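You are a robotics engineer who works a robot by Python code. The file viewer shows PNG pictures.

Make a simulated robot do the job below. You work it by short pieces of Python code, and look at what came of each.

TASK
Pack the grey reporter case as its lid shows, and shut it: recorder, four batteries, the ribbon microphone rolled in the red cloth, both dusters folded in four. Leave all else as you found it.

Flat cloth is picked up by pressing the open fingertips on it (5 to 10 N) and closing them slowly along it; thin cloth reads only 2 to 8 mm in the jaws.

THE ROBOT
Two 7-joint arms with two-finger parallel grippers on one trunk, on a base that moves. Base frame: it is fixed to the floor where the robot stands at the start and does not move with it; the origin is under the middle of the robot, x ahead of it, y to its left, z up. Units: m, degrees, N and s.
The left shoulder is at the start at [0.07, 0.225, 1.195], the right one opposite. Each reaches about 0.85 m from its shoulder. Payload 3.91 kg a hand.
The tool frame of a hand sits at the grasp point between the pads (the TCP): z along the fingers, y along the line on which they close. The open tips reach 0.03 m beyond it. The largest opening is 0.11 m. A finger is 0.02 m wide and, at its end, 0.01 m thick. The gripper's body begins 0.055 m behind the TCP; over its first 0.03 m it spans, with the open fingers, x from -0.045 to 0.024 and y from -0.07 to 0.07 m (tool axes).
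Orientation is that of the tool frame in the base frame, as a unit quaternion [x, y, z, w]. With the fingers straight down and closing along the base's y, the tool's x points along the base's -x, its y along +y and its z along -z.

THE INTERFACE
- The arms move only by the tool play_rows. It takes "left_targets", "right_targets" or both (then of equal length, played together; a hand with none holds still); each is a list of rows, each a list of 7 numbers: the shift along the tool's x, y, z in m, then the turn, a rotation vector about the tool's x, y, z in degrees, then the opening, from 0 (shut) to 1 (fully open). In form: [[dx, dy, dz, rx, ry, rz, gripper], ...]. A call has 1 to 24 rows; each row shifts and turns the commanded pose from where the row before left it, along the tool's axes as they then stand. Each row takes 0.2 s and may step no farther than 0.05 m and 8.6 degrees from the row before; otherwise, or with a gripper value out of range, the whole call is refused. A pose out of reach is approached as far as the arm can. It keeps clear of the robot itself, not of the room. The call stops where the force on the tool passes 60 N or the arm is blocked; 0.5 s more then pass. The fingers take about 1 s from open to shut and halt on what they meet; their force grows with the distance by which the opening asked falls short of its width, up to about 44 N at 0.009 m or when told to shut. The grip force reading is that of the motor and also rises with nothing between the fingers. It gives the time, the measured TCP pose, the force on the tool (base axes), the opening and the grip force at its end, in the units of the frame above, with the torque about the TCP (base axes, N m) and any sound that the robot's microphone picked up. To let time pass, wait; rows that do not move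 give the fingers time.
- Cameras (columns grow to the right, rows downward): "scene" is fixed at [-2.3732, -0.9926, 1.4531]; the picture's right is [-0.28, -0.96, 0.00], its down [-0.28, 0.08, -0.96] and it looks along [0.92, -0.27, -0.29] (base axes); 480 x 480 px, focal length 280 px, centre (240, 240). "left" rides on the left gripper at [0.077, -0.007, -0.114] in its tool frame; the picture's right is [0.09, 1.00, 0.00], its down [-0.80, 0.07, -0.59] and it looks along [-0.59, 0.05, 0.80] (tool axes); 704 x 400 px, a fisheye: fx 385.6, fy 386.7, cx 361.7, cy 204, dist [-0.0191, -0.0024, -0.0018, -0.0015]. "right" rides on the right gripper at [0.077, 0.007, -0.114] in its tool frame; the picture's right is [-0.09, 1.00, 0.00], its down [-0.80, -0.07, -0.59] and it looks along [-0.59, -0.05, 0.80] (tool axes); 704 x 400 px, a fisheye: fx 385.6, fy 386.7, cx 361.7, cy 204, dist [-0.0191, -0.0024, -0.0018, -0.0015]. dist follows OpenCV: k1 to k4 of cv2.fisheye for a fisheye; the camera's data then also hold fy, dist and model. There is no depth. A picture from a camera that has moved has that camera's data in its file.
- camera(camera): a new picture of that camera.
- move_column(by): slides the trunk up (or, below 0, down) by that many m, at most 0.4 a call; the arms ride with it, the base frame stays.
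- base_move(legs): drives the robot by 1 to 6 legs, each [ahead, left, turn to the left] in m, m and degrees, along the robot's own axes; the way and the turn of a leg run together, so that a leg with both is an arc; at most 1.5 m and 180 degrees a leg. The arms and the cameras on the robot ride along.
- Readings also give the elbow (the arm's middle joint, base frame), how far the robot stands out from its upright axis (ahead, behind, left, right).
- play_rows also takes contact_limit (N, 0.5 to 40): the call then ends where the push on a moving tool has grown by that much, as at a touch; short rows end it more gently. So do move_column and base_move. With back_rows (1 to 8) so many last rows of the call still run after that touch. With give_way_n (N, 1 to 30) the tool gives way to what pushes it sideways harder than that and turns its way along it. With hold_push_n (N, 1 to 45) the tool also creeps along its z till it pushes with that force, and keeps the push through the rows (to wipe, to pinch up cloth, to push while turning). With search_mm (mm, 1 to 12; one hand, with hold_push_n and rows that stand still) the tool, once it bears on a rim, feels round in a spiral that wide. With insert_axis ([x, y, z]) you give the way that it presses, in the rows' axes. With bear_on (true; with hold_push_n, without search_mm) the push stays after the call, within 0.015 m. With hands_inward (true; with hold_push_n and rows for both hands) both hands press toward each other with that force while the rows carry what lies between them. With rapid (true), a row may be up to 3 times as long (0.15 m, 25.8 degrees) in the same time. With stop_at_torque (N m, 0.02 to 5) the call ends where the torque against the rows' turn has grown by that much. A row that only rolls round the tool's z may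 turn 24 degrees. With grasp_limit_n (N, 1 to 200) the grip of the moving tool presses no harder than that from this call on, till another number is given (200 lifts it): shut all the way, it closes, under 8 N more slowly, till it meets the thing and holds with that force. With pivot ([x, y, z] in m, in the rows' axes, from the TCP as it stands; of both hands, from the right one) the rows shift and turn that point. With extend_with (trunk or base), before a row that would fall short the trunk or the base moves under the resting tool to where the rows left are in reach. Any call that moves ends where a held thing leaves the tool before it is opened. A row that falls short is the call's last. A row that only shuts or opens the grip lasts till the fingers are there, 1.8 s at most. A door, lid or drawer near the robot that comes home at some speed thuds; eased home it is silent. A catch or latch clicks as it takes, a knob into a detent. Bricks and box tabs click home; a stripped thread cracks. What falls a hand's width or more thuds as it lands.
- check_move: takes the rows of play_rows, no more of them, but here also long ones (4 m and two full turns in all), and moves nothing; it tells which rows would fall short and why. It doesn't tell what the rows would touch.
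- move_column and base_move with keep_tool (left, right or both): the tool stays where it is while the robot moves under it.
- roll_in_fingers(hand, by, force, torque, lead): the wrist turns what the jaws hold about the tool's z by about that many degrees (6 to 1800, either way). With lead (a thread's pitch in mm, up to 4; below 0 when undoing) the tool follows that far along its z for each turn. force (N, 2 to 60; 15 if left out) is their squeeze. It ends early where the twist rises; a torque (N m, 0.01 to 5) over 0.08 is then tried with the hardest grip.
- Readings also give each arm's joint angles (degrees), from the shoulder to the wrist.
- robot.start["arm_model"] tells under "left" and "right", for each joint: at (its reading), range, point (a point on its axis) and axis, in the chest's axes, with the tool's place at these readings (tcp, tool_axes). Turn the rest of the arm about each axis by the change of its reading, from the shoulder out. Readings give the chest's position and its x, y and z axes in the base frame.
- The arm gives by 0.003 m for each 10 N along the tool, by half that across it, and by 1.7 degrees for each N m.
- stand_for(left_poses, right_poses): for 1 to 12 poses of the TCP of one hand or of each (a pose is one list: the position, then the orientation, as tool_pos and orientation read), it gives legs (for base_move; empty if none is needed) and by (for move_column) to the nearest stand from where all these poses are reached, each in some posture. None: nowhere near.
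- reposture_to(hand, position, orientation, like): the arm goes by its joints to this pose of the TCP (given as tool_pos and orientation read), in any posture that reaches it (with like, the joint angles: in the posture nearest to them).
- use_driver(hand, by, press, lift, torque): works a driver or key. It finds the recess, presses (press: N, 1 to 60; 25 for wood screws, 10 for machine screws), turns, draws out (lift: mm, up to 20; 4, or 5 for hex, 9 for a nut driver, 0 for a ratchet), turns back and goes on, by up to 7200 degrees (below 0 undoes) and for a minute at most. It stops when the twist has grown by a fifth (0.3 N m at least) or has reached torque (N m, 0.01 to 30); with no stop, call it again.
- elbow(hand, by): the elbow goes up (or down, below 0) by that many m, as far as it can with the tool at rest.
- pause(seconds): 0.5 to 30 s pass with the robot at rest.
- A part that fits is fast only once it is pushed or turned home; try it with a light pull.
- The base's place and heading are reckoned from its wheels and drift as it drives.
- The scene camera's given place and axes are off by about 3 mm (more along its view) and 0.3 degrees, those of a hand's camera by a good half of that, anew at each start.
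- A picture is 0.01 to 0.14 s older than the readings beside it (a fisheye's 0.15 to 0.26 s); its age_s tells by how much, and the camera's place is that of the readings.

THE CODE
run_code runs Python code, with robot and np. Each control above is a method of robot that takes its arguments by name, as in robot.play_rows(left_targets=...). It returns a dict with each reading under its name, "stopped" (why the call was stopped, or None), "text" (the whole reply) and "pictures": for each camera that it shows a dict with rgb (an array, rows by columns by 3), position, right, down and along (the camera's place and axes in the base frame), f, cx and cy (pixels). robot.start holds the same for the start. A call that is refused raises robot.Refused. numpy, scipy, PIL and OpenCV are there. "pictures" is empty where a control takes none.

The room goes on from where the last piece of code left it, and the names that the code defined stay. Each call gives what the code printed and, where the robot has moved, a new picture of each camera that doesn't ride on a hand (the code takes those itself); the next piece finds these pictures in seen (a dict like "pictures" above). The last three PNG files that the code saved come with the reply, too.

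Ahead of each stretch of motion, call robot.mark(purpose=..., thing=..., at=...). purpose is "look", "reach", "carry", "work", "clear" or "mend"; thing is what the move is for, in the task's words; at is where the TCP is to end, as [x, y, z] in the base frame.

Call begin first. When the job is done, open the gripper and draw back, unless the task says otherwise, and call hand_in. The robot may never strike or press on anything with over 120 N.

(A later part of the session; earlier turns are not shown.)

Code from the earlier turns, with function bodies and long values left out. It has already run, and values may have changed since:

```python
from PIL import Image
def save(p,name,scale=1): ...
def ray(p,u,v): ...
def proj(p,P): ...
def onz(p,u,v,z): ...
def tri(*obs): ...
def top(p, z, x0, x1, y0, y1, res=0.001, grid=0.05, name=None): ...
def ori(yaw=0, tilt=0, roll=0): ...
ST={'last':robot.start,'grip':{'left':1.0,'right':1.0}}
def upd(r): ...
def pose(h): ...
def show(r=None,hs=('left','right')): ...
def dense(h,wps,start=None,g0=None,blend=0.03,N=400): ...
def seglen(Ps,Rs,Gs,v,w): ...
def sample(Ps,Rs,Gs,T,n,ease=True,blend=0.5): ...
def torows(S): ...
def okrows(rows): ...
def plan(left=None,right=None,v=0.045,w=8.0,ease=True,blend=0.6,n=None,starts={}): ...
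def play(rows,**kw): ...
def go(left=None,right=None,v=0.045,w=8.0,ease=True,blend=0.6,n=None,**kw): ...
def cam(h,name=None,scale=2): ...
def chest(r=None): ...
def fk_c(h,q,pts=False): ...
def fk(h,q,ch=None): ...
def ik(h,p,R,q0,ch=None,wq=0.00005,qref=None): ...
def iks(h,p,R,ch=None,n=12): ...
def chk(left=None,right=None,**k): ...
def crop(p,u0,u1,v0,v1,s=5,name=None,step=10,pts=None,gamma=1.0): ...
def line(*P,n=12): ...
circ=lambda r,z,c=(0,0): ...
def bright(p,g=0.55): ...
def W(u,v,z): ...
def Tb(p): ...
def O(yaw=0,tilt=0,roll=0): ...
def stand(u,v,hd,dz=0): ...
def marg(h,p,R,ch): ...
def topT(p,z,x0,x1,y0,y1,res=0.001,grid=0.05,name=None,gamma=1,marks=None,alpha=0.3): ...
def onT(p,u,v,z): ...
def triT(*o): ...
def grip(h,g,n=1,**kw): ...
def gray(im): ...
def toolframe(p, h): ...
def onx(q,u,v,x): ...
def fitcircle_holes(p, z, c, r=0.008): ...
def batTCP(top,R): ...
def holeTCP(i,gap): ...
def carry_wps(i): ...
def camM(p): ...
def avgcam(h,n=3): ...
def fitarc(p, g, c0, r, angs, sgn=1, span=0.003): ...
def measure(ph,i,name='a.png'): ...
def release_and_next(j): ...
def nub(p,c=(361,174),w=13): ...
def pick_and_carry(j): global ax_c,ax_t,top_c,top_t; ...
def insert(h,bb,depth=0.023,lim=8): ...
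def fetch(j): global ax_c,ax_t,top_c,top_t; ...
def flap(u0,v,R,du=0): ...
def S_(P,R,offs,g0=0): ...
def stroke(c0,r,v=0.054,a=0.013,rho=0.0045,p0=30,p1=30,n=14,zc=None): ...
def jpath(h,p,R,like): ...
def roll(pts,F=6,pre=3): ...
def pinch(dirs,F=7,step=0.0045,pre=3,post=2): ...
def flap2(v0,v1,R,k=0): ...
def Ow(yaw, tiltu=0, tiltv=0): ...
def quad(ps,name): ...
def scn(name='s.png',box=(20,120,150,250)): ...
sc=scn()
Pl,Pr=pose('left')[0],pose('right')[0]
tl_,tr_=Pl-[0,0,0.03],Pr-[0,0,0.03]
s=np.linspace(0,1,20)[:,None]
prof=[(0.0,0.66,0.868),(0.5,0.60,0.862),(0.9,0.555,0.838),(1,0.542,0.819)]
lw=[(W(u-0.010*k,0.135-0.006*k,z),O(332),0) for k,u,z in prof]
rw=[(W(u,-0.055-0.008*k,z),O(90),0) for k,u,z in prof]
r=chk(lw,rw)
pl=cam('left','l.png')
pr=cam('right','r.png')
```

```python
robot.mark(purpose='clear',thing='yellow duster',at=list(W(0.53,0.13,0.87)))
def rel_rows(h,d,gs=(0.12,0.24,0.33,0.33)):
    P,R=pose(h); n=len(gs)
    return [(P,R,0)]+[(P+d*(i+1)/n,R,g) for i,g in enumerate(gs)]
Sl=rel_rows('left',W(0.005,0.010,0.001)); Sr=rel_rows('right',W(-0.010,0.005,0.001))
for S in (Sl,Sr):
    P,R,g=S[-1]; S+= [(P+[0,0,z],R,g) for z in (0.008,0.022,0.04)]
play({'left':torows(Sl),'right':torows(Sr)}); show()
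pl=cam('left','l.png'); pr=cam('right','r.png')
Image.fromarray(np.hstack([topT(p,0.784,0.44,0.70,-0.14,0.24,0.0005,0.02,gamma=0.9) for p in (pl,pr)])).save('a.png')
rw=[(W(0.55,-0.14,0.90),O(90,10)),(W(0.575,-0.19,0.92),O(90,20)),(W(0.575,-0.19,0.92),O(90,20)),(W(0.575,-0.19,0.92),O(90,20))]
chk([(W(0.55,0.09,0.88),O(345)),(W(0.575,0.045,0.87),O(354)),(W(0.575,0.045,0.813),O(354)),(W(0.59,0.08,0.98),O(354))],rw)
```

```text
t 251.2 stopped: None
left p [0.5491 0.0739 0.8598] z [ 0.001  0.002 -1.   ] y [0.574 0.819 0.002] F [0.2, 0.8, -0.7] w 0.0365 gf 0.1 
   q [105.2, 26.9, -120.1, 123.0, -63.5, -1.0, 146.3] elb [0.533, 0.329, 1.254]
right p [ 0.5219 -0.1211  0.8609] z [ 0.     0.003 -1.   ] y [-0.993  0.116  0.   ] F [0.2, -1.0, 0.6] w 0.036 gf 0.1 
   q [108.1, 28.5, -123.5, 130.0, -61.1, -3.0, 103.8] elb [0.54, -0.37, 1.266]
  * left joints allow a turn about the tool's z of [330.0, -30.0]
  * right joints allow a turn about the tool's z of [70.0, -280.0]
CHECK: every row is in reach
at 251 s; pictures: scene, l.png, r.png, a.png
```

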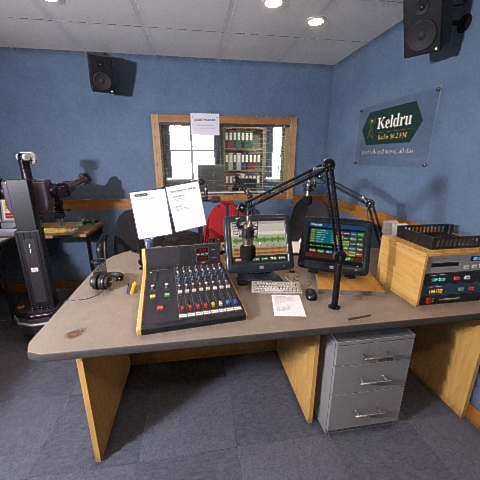

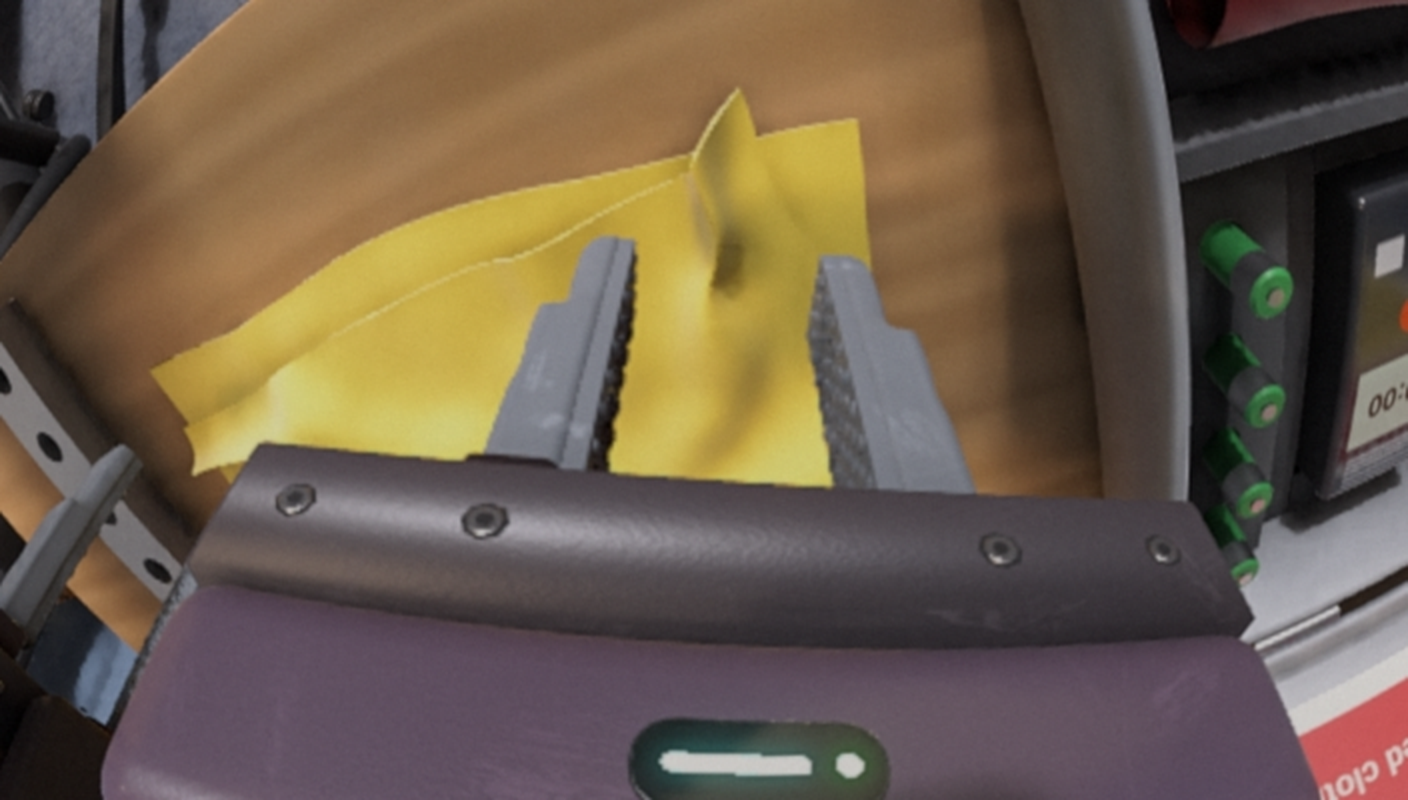

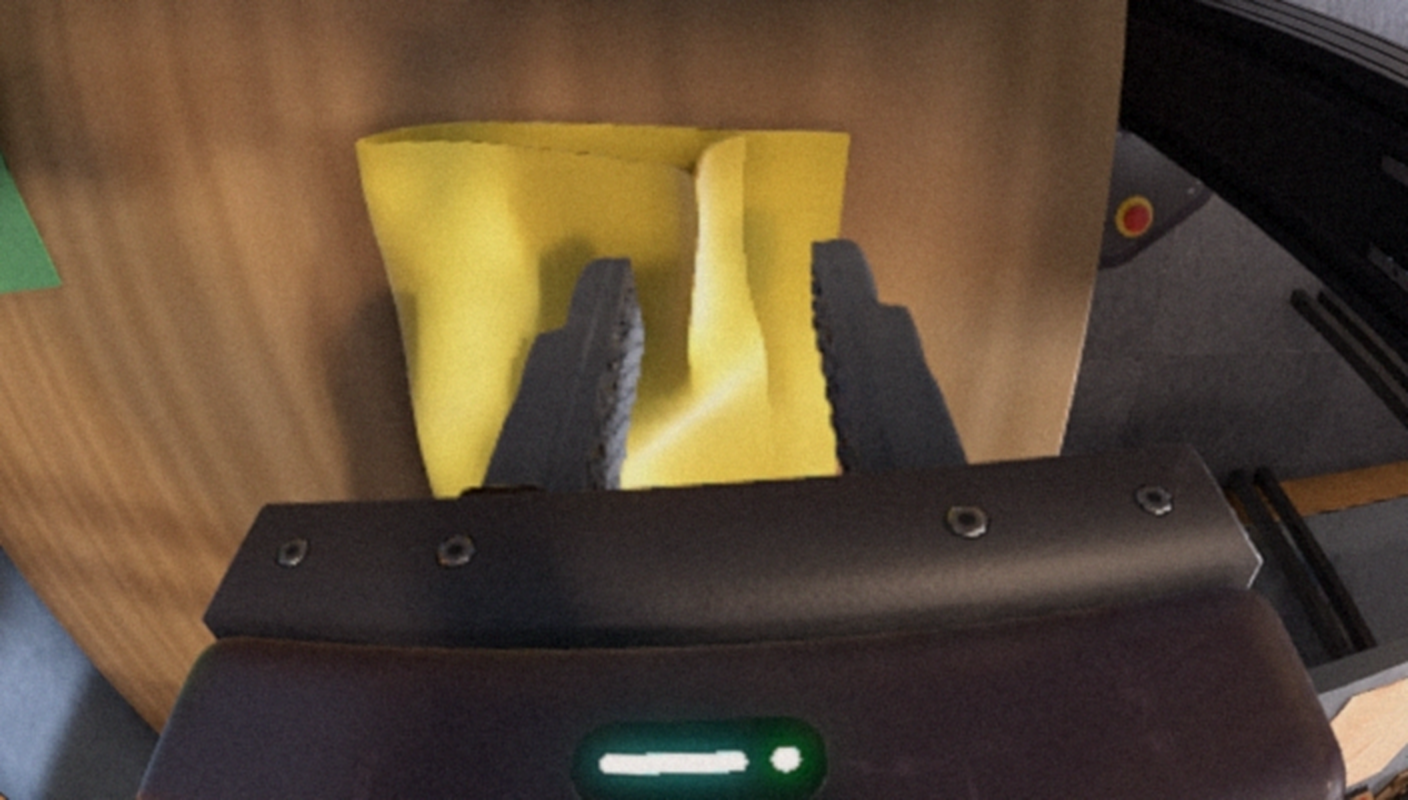

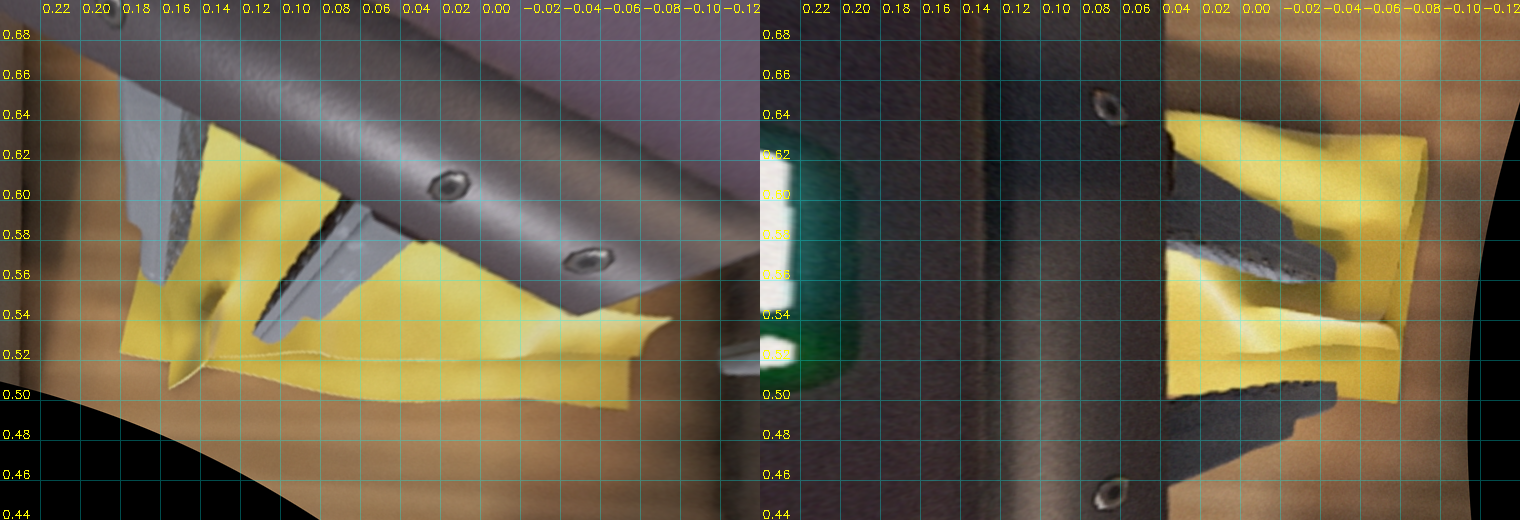

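```python
Pl,Pr=pose('left')[0],pose('right')[0]
z=0.8162
lw=[(W(0.540,0.134,z+0.004),O(335),0.33),(W(0.539,0.140,z),O(335),0.33),(W(0.531,0.176,z),O(335),0.2),(W(0.531,0.176,0.85),O(338),0.2)]
rw=[(W(0.537,-0.06,z+0.004),O(90),0.33),(W(0.531,-0.06,z),O(90),0.33),(W(0.490,-0.06,z),O(90),0.2),(W(0.49,-0.065,0.85),O(90),0.2)]
lw+=[(W(0.555,0.10,0.90),O(348),0.35),(W(0.565,0.045,0.90),O(354),0.42)]
rw+=[(W(0.53,-0.14,0.90),O(90,10),0.4),(W(0.575,-0.20,0.93),O(90,18),0.8)]
r=chk(lw,rw); assert 'short' not in r['text']
robot.mark(purpose='work',thing='yellow duster, smooth the corners',at=list(lw[2][0]))
go(lw[:4],rw[:4],v=0.014,blend=0.3)
robot.mark(purpose='reach',thing='yellow duster, middle of the strip',at=list(W(0.575,0.045,0.813)))
go(lw[4:],rw[4:],v=0.035); show()
pl=cam('left','l.png'); pr=cam('right','r.png')
Image.fromarray(np.hstack([topT(p,0.784,0.44,0.70,-0.14,0.24,0.0005,0.02,gamma=0.9) for p in (pl,pr)])).save('a.png')
```

```text
CHECK: every row is in reach
t 255.8 stopped: None
left p [ 0.5668 -0.0243  0.8999] z [ 0.     0.004 -1.   ] y [0.221 0.975 0.004] F [0.1, 0.7, -1.4] w 0.0454 gf 0.1 
   q [98.2, 12.6, -102.8, 109.8, -77.1, 3.6, 172.9] elb [0.561, 0.256, 1.229]
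right p [ 0.5467 -0.2688  0.9297] z [ 0.037  0.311 -0.95 ] y [-0.993  0.115 -0.002] F [1.0, 0.0, -0.1] w 0.0883 gf 0.1 
   q [117.8, 85.6, -120.3, 134.1, -71.4, 9.6, 56.9] elb [0.322, -0.543, 1.201]
  * left joints allow a turn about the tool's z of [360.0, 0.0]
  * right joints allow a turn about the tool's z of [110.0, -230.0]
at 256 s; pictures: scene, l.png, r.png, a.png
```

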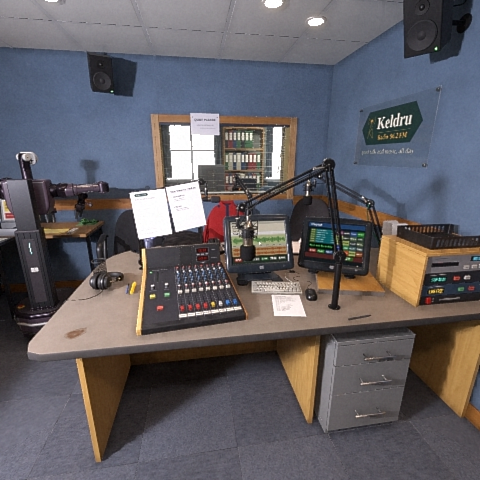

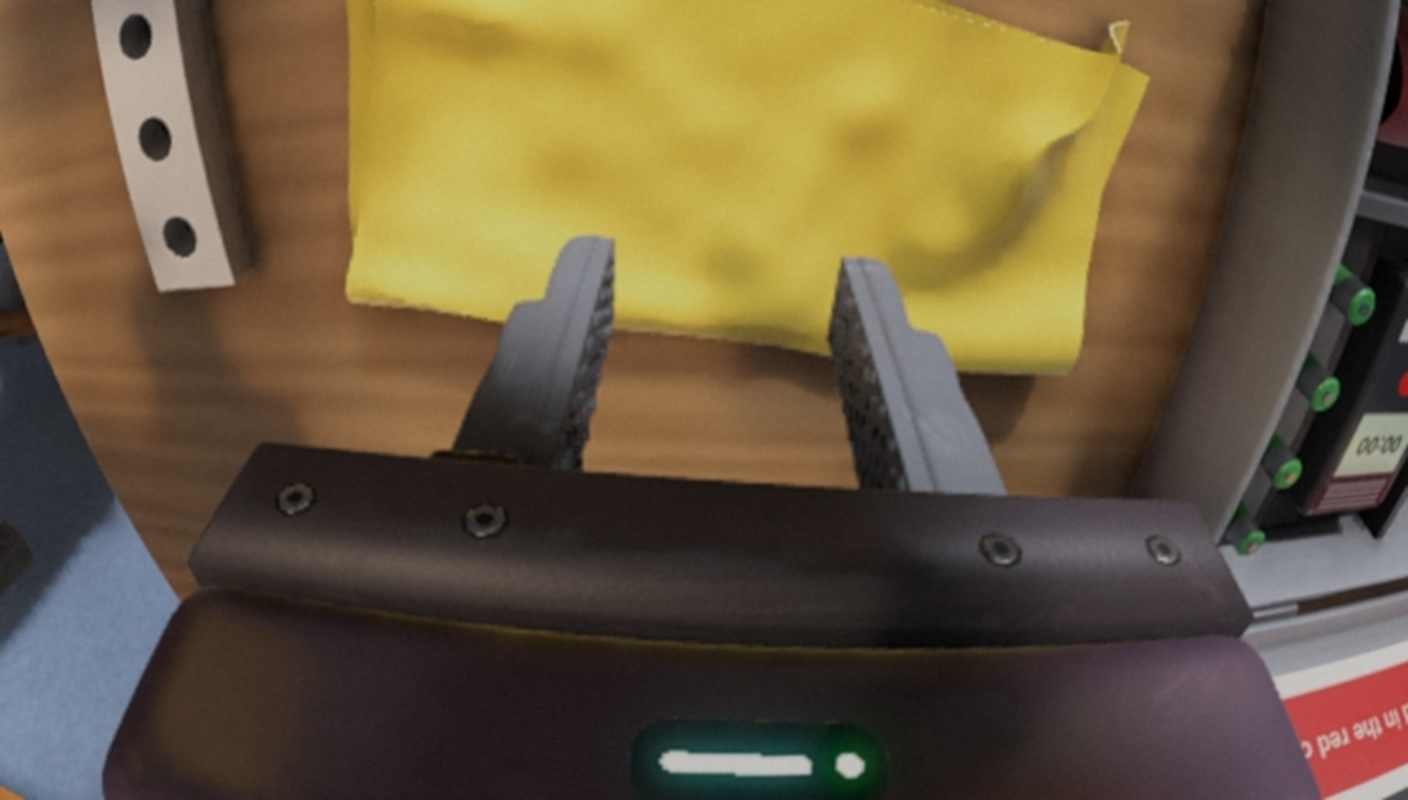

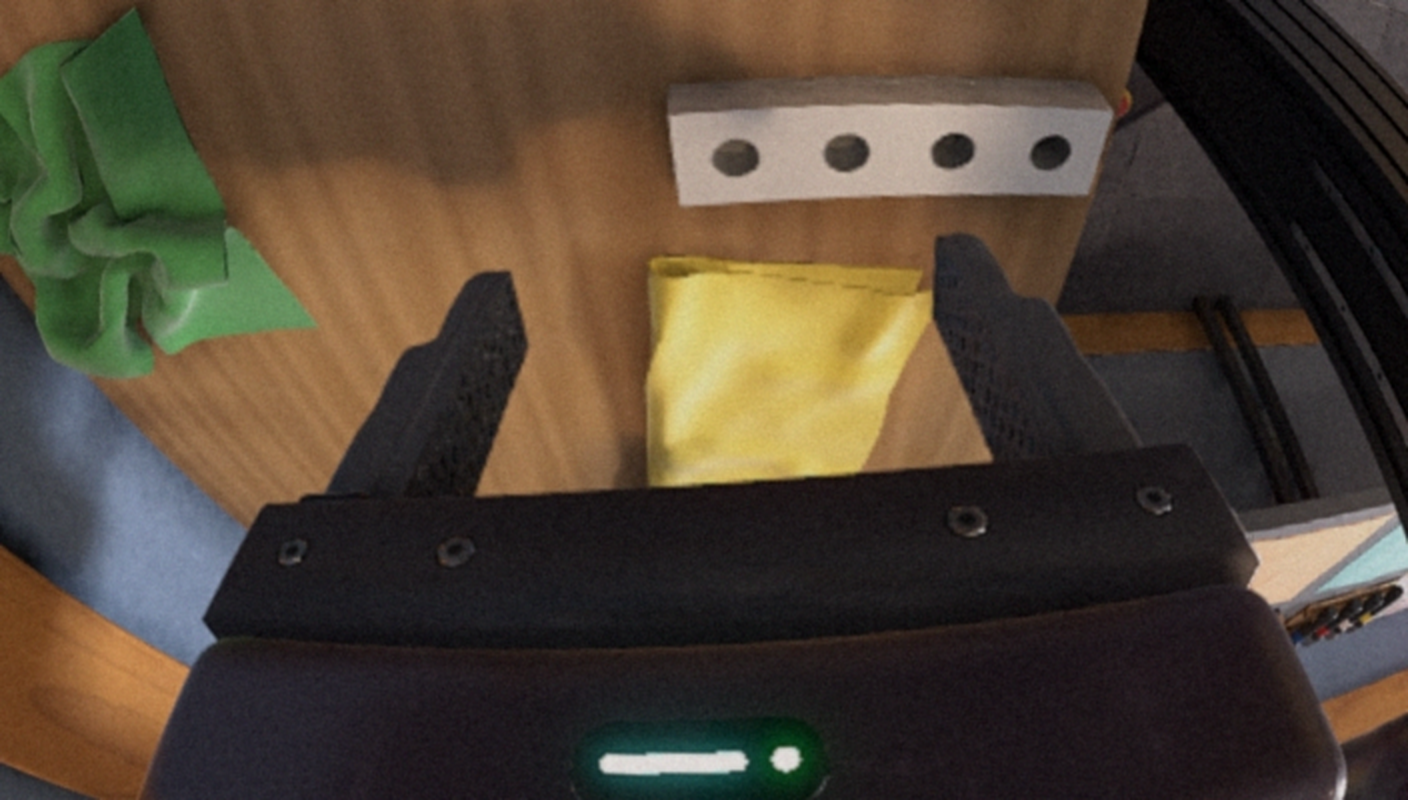

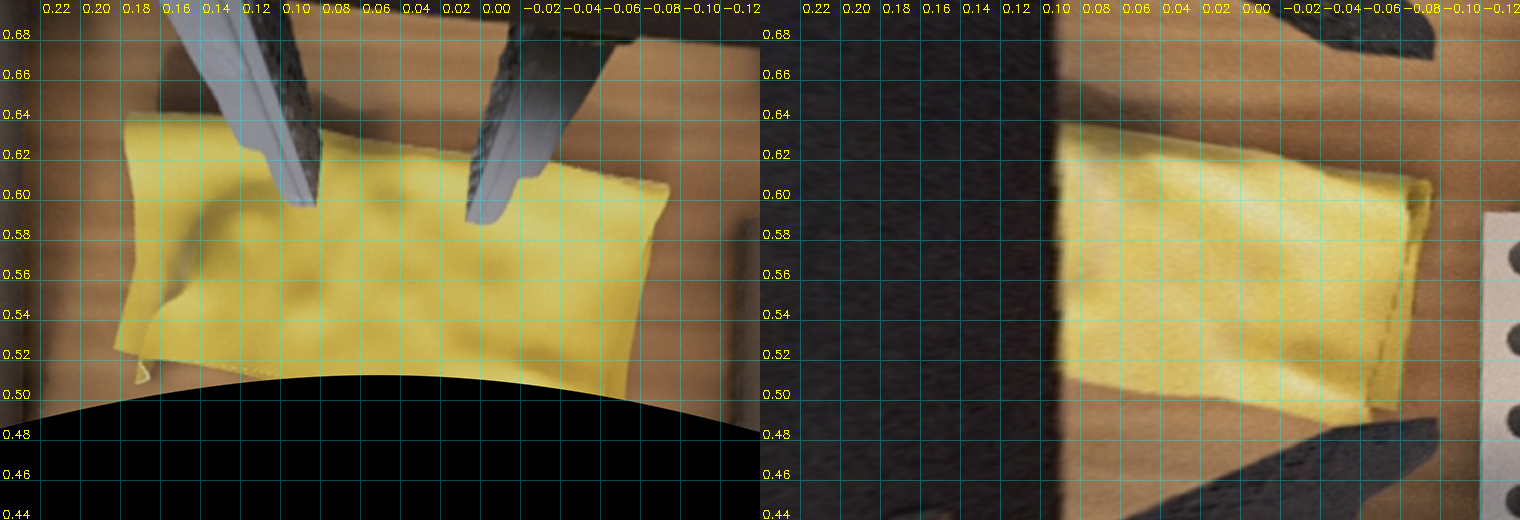

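```python
import inspect
show()
pl=cam('left','l.png'); pr=cam('right','r.png'); s=scn()
```

```text
t 255.8 stopped: None
left p [ 0.5668 -0.0243  0.8999] z [ 0.     0.004 -1.   ] y [0.221 0.975 0.004] F [0.1, 0.7, -1.4] w 0.0454 gf 0.1 
   q [98.2, 12.6, -102.8, 109.8, -77.1, 3.6, 172.9] elb [0.561, 0.256, 1.229]
right p [ 0.5467 -0.2688  0.9297] z [ 0.037  0.311 -0.95 ] y [-0.993  0.115 -0.002] F [1.0, 0.0, -0.1] w 0.0883 gf 0.1 
   q [117.8, 85.6, -120.3, 134.1, -71.4, 9.6, 56.9] elb [0.322, -0.543, 1.201]
  * left joints allow a turn about the tool's z of [360.0, 0.0]
  * right joints allow a turn about the tool's z of [110.0, -230.0]
at 256 s; pictures: l.png, r.png, s.png
```

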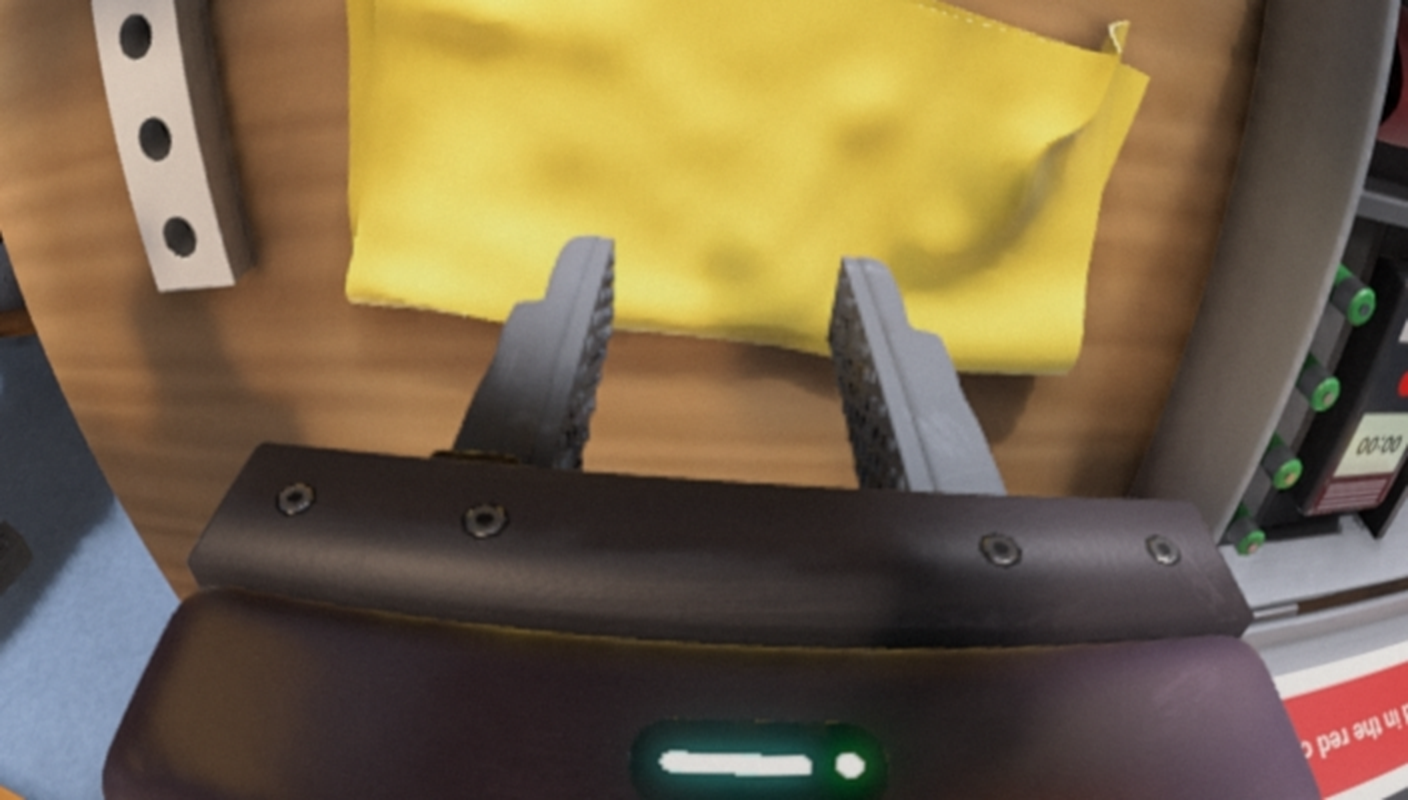

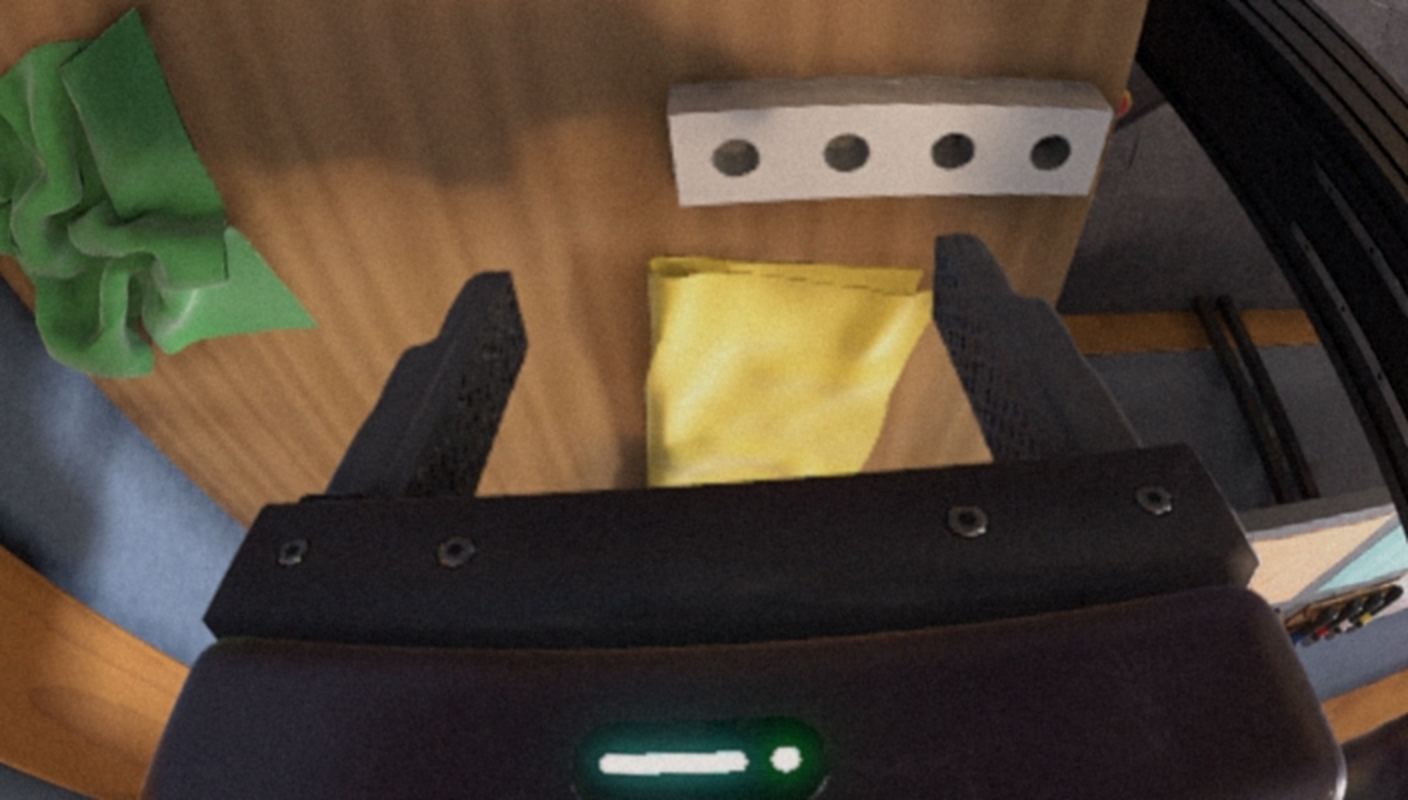

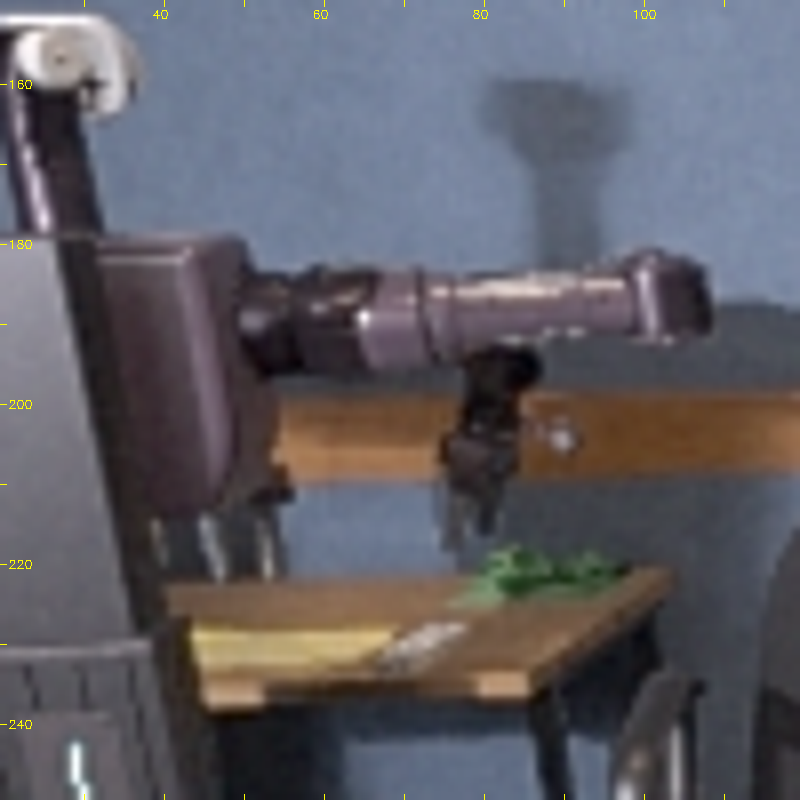

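```python
def pinch2(dirs,F=7,step=0.0045,pre=2,post=2,last=0.010):
    # closes slowly under a held push; every row has a tiny shift so that rows keep their 0.2 s
    rows={}; w={h:ST['last'][h+'_gripper_width'] for h in dirs}
    M={h:int(np.ceil((w[h]-last)/step)) for h in dirs}; n=max(M.values())
    for h in dirs:
        R=pose(h)[1]; m=M[h]
        d=np.zeros(3) if dirs[h] is None else R.inv().apply(dirs[h])*(w[h]-0.004)/2/(m+1)
        g0=w[h]/0.11; ws=list(np.linspace(w[h],last,m+1)[1:])+[0]
        rr=[[0,0,0,0,0,0,min(1,g0+0.003)]]*pre
        for i,x in enumerate(ws):
            dd=d if dirs[h] is not None else np.array([0.0002*(-1)**i,0,0])
            rr=rr+[[*map(float,dd),0,0,0,float(x/0.11)]]
        rows[h]=rr+[[0,0,0,0,0,0,0]]*(post+n-m)
    return play(rows,hold_push_n=F,grasp_limit_n=200)
robot.mark(purpose='reach',thing='yellow duster (middle of the half-folded strip)',at=list(W(0.568,0.048,0.812)))
print(chk([(W(0.568,0.048,0.8145),O(353.5),0.045/0.11)])['text'])
go(left=[(W(0.568,0.048,0.8150),O(353.5),0.045/0.11)],v=0.03)
show(hs=['left'])
pinch2({'left':None},F=8)
show(hs=['left']); print(Tb(pose('left')[0]))
pl=cam('left','l.png'); pr=cam('right','r.png')
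```

```text
CHECK: every row is in reach
every row is in reach
t 257.8 stopped: None
left p [ 0.57   -0.0198  0.8147] z [ 0.  0. -1.] y [0.229 0.974 0.   ] F [1.7, -2.0, -0.3] w 0.0454 gf 0.1 
   q [91.4, 10.3, -113.5, 103.7, -66.9, -4.2, 168.0] elb [0.565, 0.245, 1.193]
  * left joints allow a turn about the tool's z of [360.0, -10.0]
t 263.0 stopped: None
left p [ 0.5704 -0.0205  0.8119] z [ 0.004 -0.004 -1.   ] y [ 0.227  0.974 -0.004] F [0.3, -1.4, 8.4] w 0.0086 gf 34.6 
   q [90.8, 10.4, -113.5, 103.3, -66.7, -4.9, 167.7] elb [0.565, 0.245, 1.19]
  * left_mean force [0.23, -1.27, 8.34]
  * right_mean force [1.41, -0.42, 0.34]
  * left joints allow a turn about the tool's z of [360.0, -10.0]
[0.56873159 0.04817453 0.8119    ]
at 263 s; pictures: scene, l.png, r.png
```

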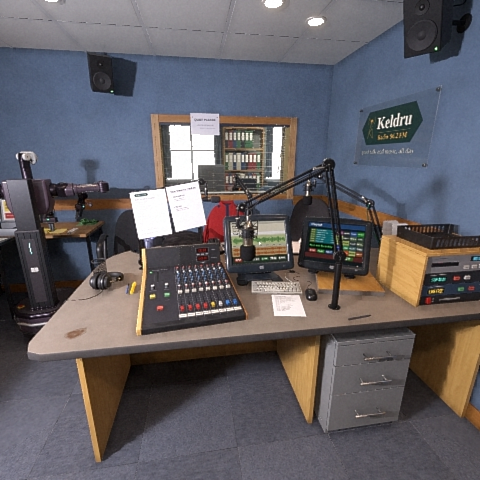

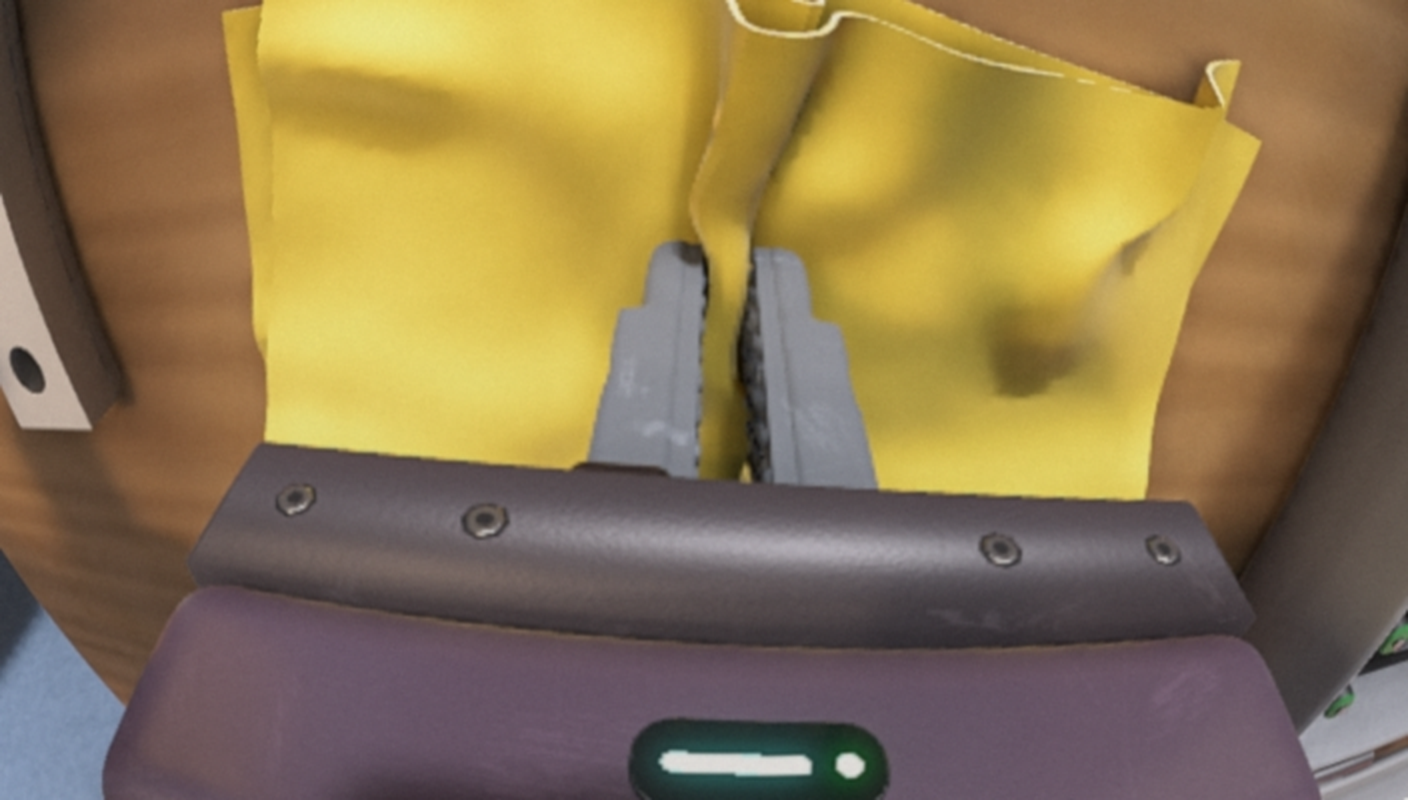

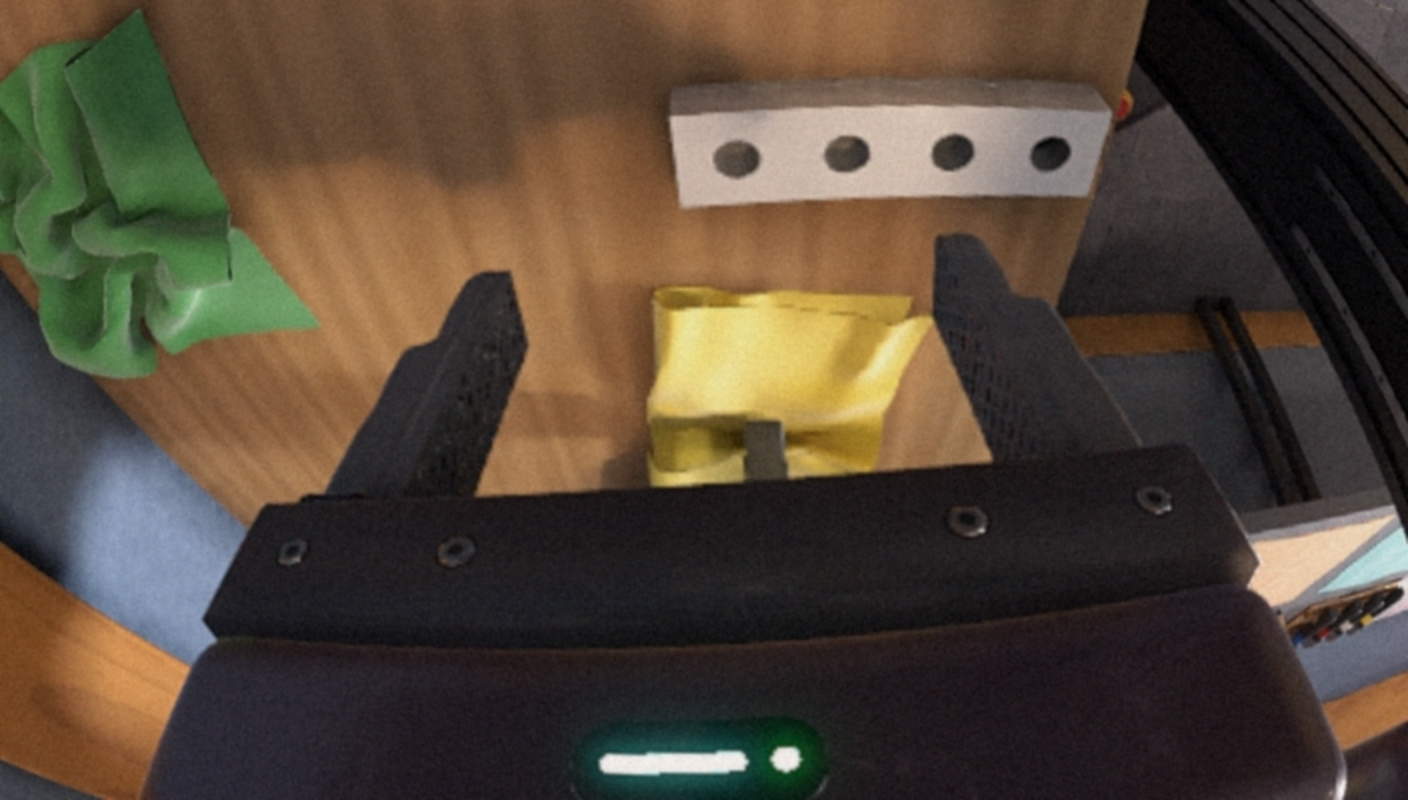

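```python
wp=[(W(0.575,0.05,0.95),O(353.5),0),(W(0.60,0.10,1.03),O(353.5),0),(W(0.63,0.35,1.04),O(358),0),(W(0.638,0.54,1.02),O(360),0),(W(0.638,0.55,0.94),O(360),0),(W(0.638,0.435,0.83),O(360),0)]
print(chk(wp)['text'])
for hd in [7.7,12,17,22]:
    ch=stand(0.206,0.001,hd,0)
    print(hd,[marg('left',p,R,ch) for p,R,g in wp])
```

```text
CHECK: every row is in reach
every row is in reach
7.7 [(array([ 107.72589121,   13.40394391, -104.21006908,  110.09878677,
        -74.79701929,   13.01876413,  171.99999989]), np.float64(0.0001943878632913411), np.float64(1.1315700021441444e-07)), (array([ 127.50701522,   19.63168911, -112.65717232,  111.40793768,
        -68.71321729,   29.62910965,  166.01320057]), np.float64(5.937482190608192e-05), np.float64(5.986799425598804)), (array([ 137.3284008 ,   47.73761004, -133.72437195,  104.30900899,
        -77.5372819 ,   27.48786515,  127.91887122]), np.float64(4.690301166171081e-05), np.float64(6.462718098360199)), (array([ 131.24731343,   55.82083732, -139.40746975,   75.22904446,
        -82.9926673 ,   24.32994315,   93.45418264]), np.float64(7.323997296534304e-05), np.float64(1.0073326970231733)), (array([ 114.67645428,   60.68229141, -127.46856443,   73.19963799,
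        -78.60061884,   15.70038126,   92.46411782]), np.float64(6.033014968837036e-05), np.float64(5.399381164096425)), (array([  91.52721664,   58.77652808, -111.71249622,   86.48851541,
        -69.88804815,    2.00223128,  110.20850614]), np.float64(3.979835903555405e-05), np.float64(14.1119518471385))]
12 [(array([ 112.99952862,    6.76323255, -108.91642209,  107.17454211,
        -68.06598577,   17.40830592,  171.39670023]), np.float64(7.44862300545677e-05), np.float64(0.6032997656812995)), (array([ 126.59508913,   14.19381732, -111.51999134,  107.28815314,
        -68.1441906 ,   30.52245565,  163.67229143]), np.float64(5.514132588507919e-05), np.float64(8.327708565791596)), (array([ 134.08715462,   40.72353073, -131.66278335,  100.55983468,
        -74.72512717,   29.61920213,  127.7132177 ]), np.float64(4.04665264056297e-05), np.float64(9.274872828025721)), (array([ 127.09328665,   47.69257353, -138.52654818,   71.76506366,
        -79.71534879,   28.63592603,   94.19361415]), np.float64(6.801816695904931e-05), np.float64(4.2846512147622775)), (array([ 112.43828062,   52.13884304, -128.13719897,   69.50597679,
        -76.03777793,   19.58856495,   93.18716156]), np.float64(5.499581728072982e-05), np.float64(7.962222071734288)), (array([  92.22590324,   50.79925698, -113.28026187,   82.46019108,
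        -69.00297648,    4.16425182,  110.13005401]), np.float64(3.66861551746563e-05), np.float64(14.997023516797825))]
17 [(array([ 112.62342875,    0.88790952, -107.98009505,  102.52737074,
        -68.0404773 ,   18.58035044,  168.08006786]), np.float64(7.132671340342816e-05), np.float64(3.9199321437539254)), (array([ 125.79001478,    7.96348616, -110.30495115,  102.41247664,
        -67.71469282,   31.64244201,  160.74968152]), np.float64(5.201189369301985e-05), np.float64(11.250318476610857)), (array([ 130.82876114,   32.86948916, -129.35495959,   95.70052099,
        -72.50556443,   31.83316584,  126.87329575]), np.float64(3.744572534185034e-05), np.float64(11.494435569403066)), (array([ 123.01519958,   38.28091339, -137.83685666,   66.64079062,
        -76.89019437,   33.27501799,   94.3348657 ]), np.float64(6.919959229191933e-05), np.float64(7.109805634315009)), (array([ 109.88332558,   42.23340603, -128.58961933,   64.07539355,
        -73.91979917,   23.83432221,   93.22088309]), np.float64(5.420265522846963e-05), np.float64(10.080200829303138)), (array([  92.3778961 ,   41.57138082, -114.40977911,   77.12267505,
        -68.27266739,    6.72334411,  109.4375914 ]), np.float64(3.451303763995483e-05), np.float64(15.72733260850606))]
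22 [(array([ 112.3417291 ,   -4.90138174, -107.07450138,   97.83653045,
        -68.17436381,   19.73499259,  164.61716282]), np.float64(7.236985522642055e-05), np.float64(7.382837183614583)), (array([ 125.26541645,    1.80394028, -109.21202129,   97.45354307,
        -67.45780964,   32.86900542,  157.64854483]), np.float64(5.1771735102318246e-05), np.float64(14.35145517431016)), (array([ 128.34559679,   25.00486307, -127.73679038,   90.43081368,
        -70.70905955,   34.17886685,  125.61385653]), np.float64(3.625635803756072e-05), np.float64(13.290940451827254)), (array([ 119.50414125,   28.64192212, -137.95337673,   60.27843211,
        -74.8008925 ,   38.10189179,   93.72805449]), np.float64(7.863482163308535e-05), np.float64(9.046623266918829)), (array([ 107.11169023,   32.23713182, -128.60919422,   57.0328074 ,
        -73.00288541,   27.78374897,   92.0144552 ]), np.float64(5.8685296633602214e-05), np.float64(10.997114591119342)), (array([  92.11510721,   32.3294972 , -115.21188939,   71.00167148,
        -67.8538248 ,    9.37371698,  108.08264307]), np.float64(3.3994906295688806e-05), np.float64(16.14617519737031))]
at 263 s; pictures: scene
```

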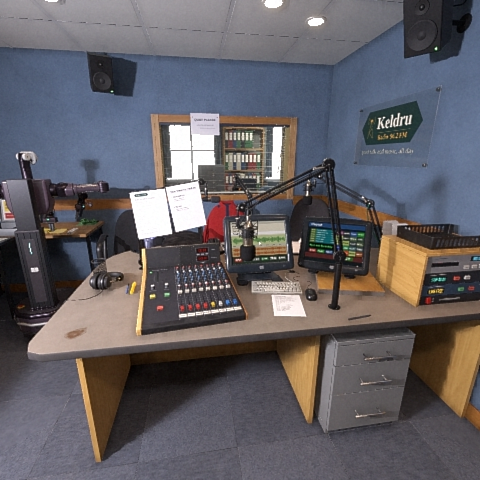

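```python
robot.mark(purpose='carry',thing='yellow duster, folded in four, to the dusters compartment',at=list(W(0.638,0.435,0.83)))
go(left=[(W(0.570,0.048,0.94),O(353.5),0),(W(0.585,0.07,1.01),O(353.5),0)],v=0.025)
show(hs=['left']); print(Tb(pose('left')[0]))
pl=cam('left','l.png'); pr=cam('right','r.png'); s=scn()
```

```text
t 265.6 stopped: None
left p [ 5.8920e-01 -6.0000e-04  1.0073e+00] z [-0.006 -0.001 -1.   ] y [ 0.234  0.972 -0.003] F [1.5, 0.3, -2.6] w 0.0084 gf 32.7 
   q [119.7, 17.3, -105.5, 112.4, -73.1, 23.9, 170.1] elb [0.522, 0.279, 1.335]
  * left joints allow a turn about the tool's z of [360.0, 0.0]
[0.58500471 0.07018897 1.0073    ]
at 266 s; pictures: scene, l.png, r.png, s.png
```

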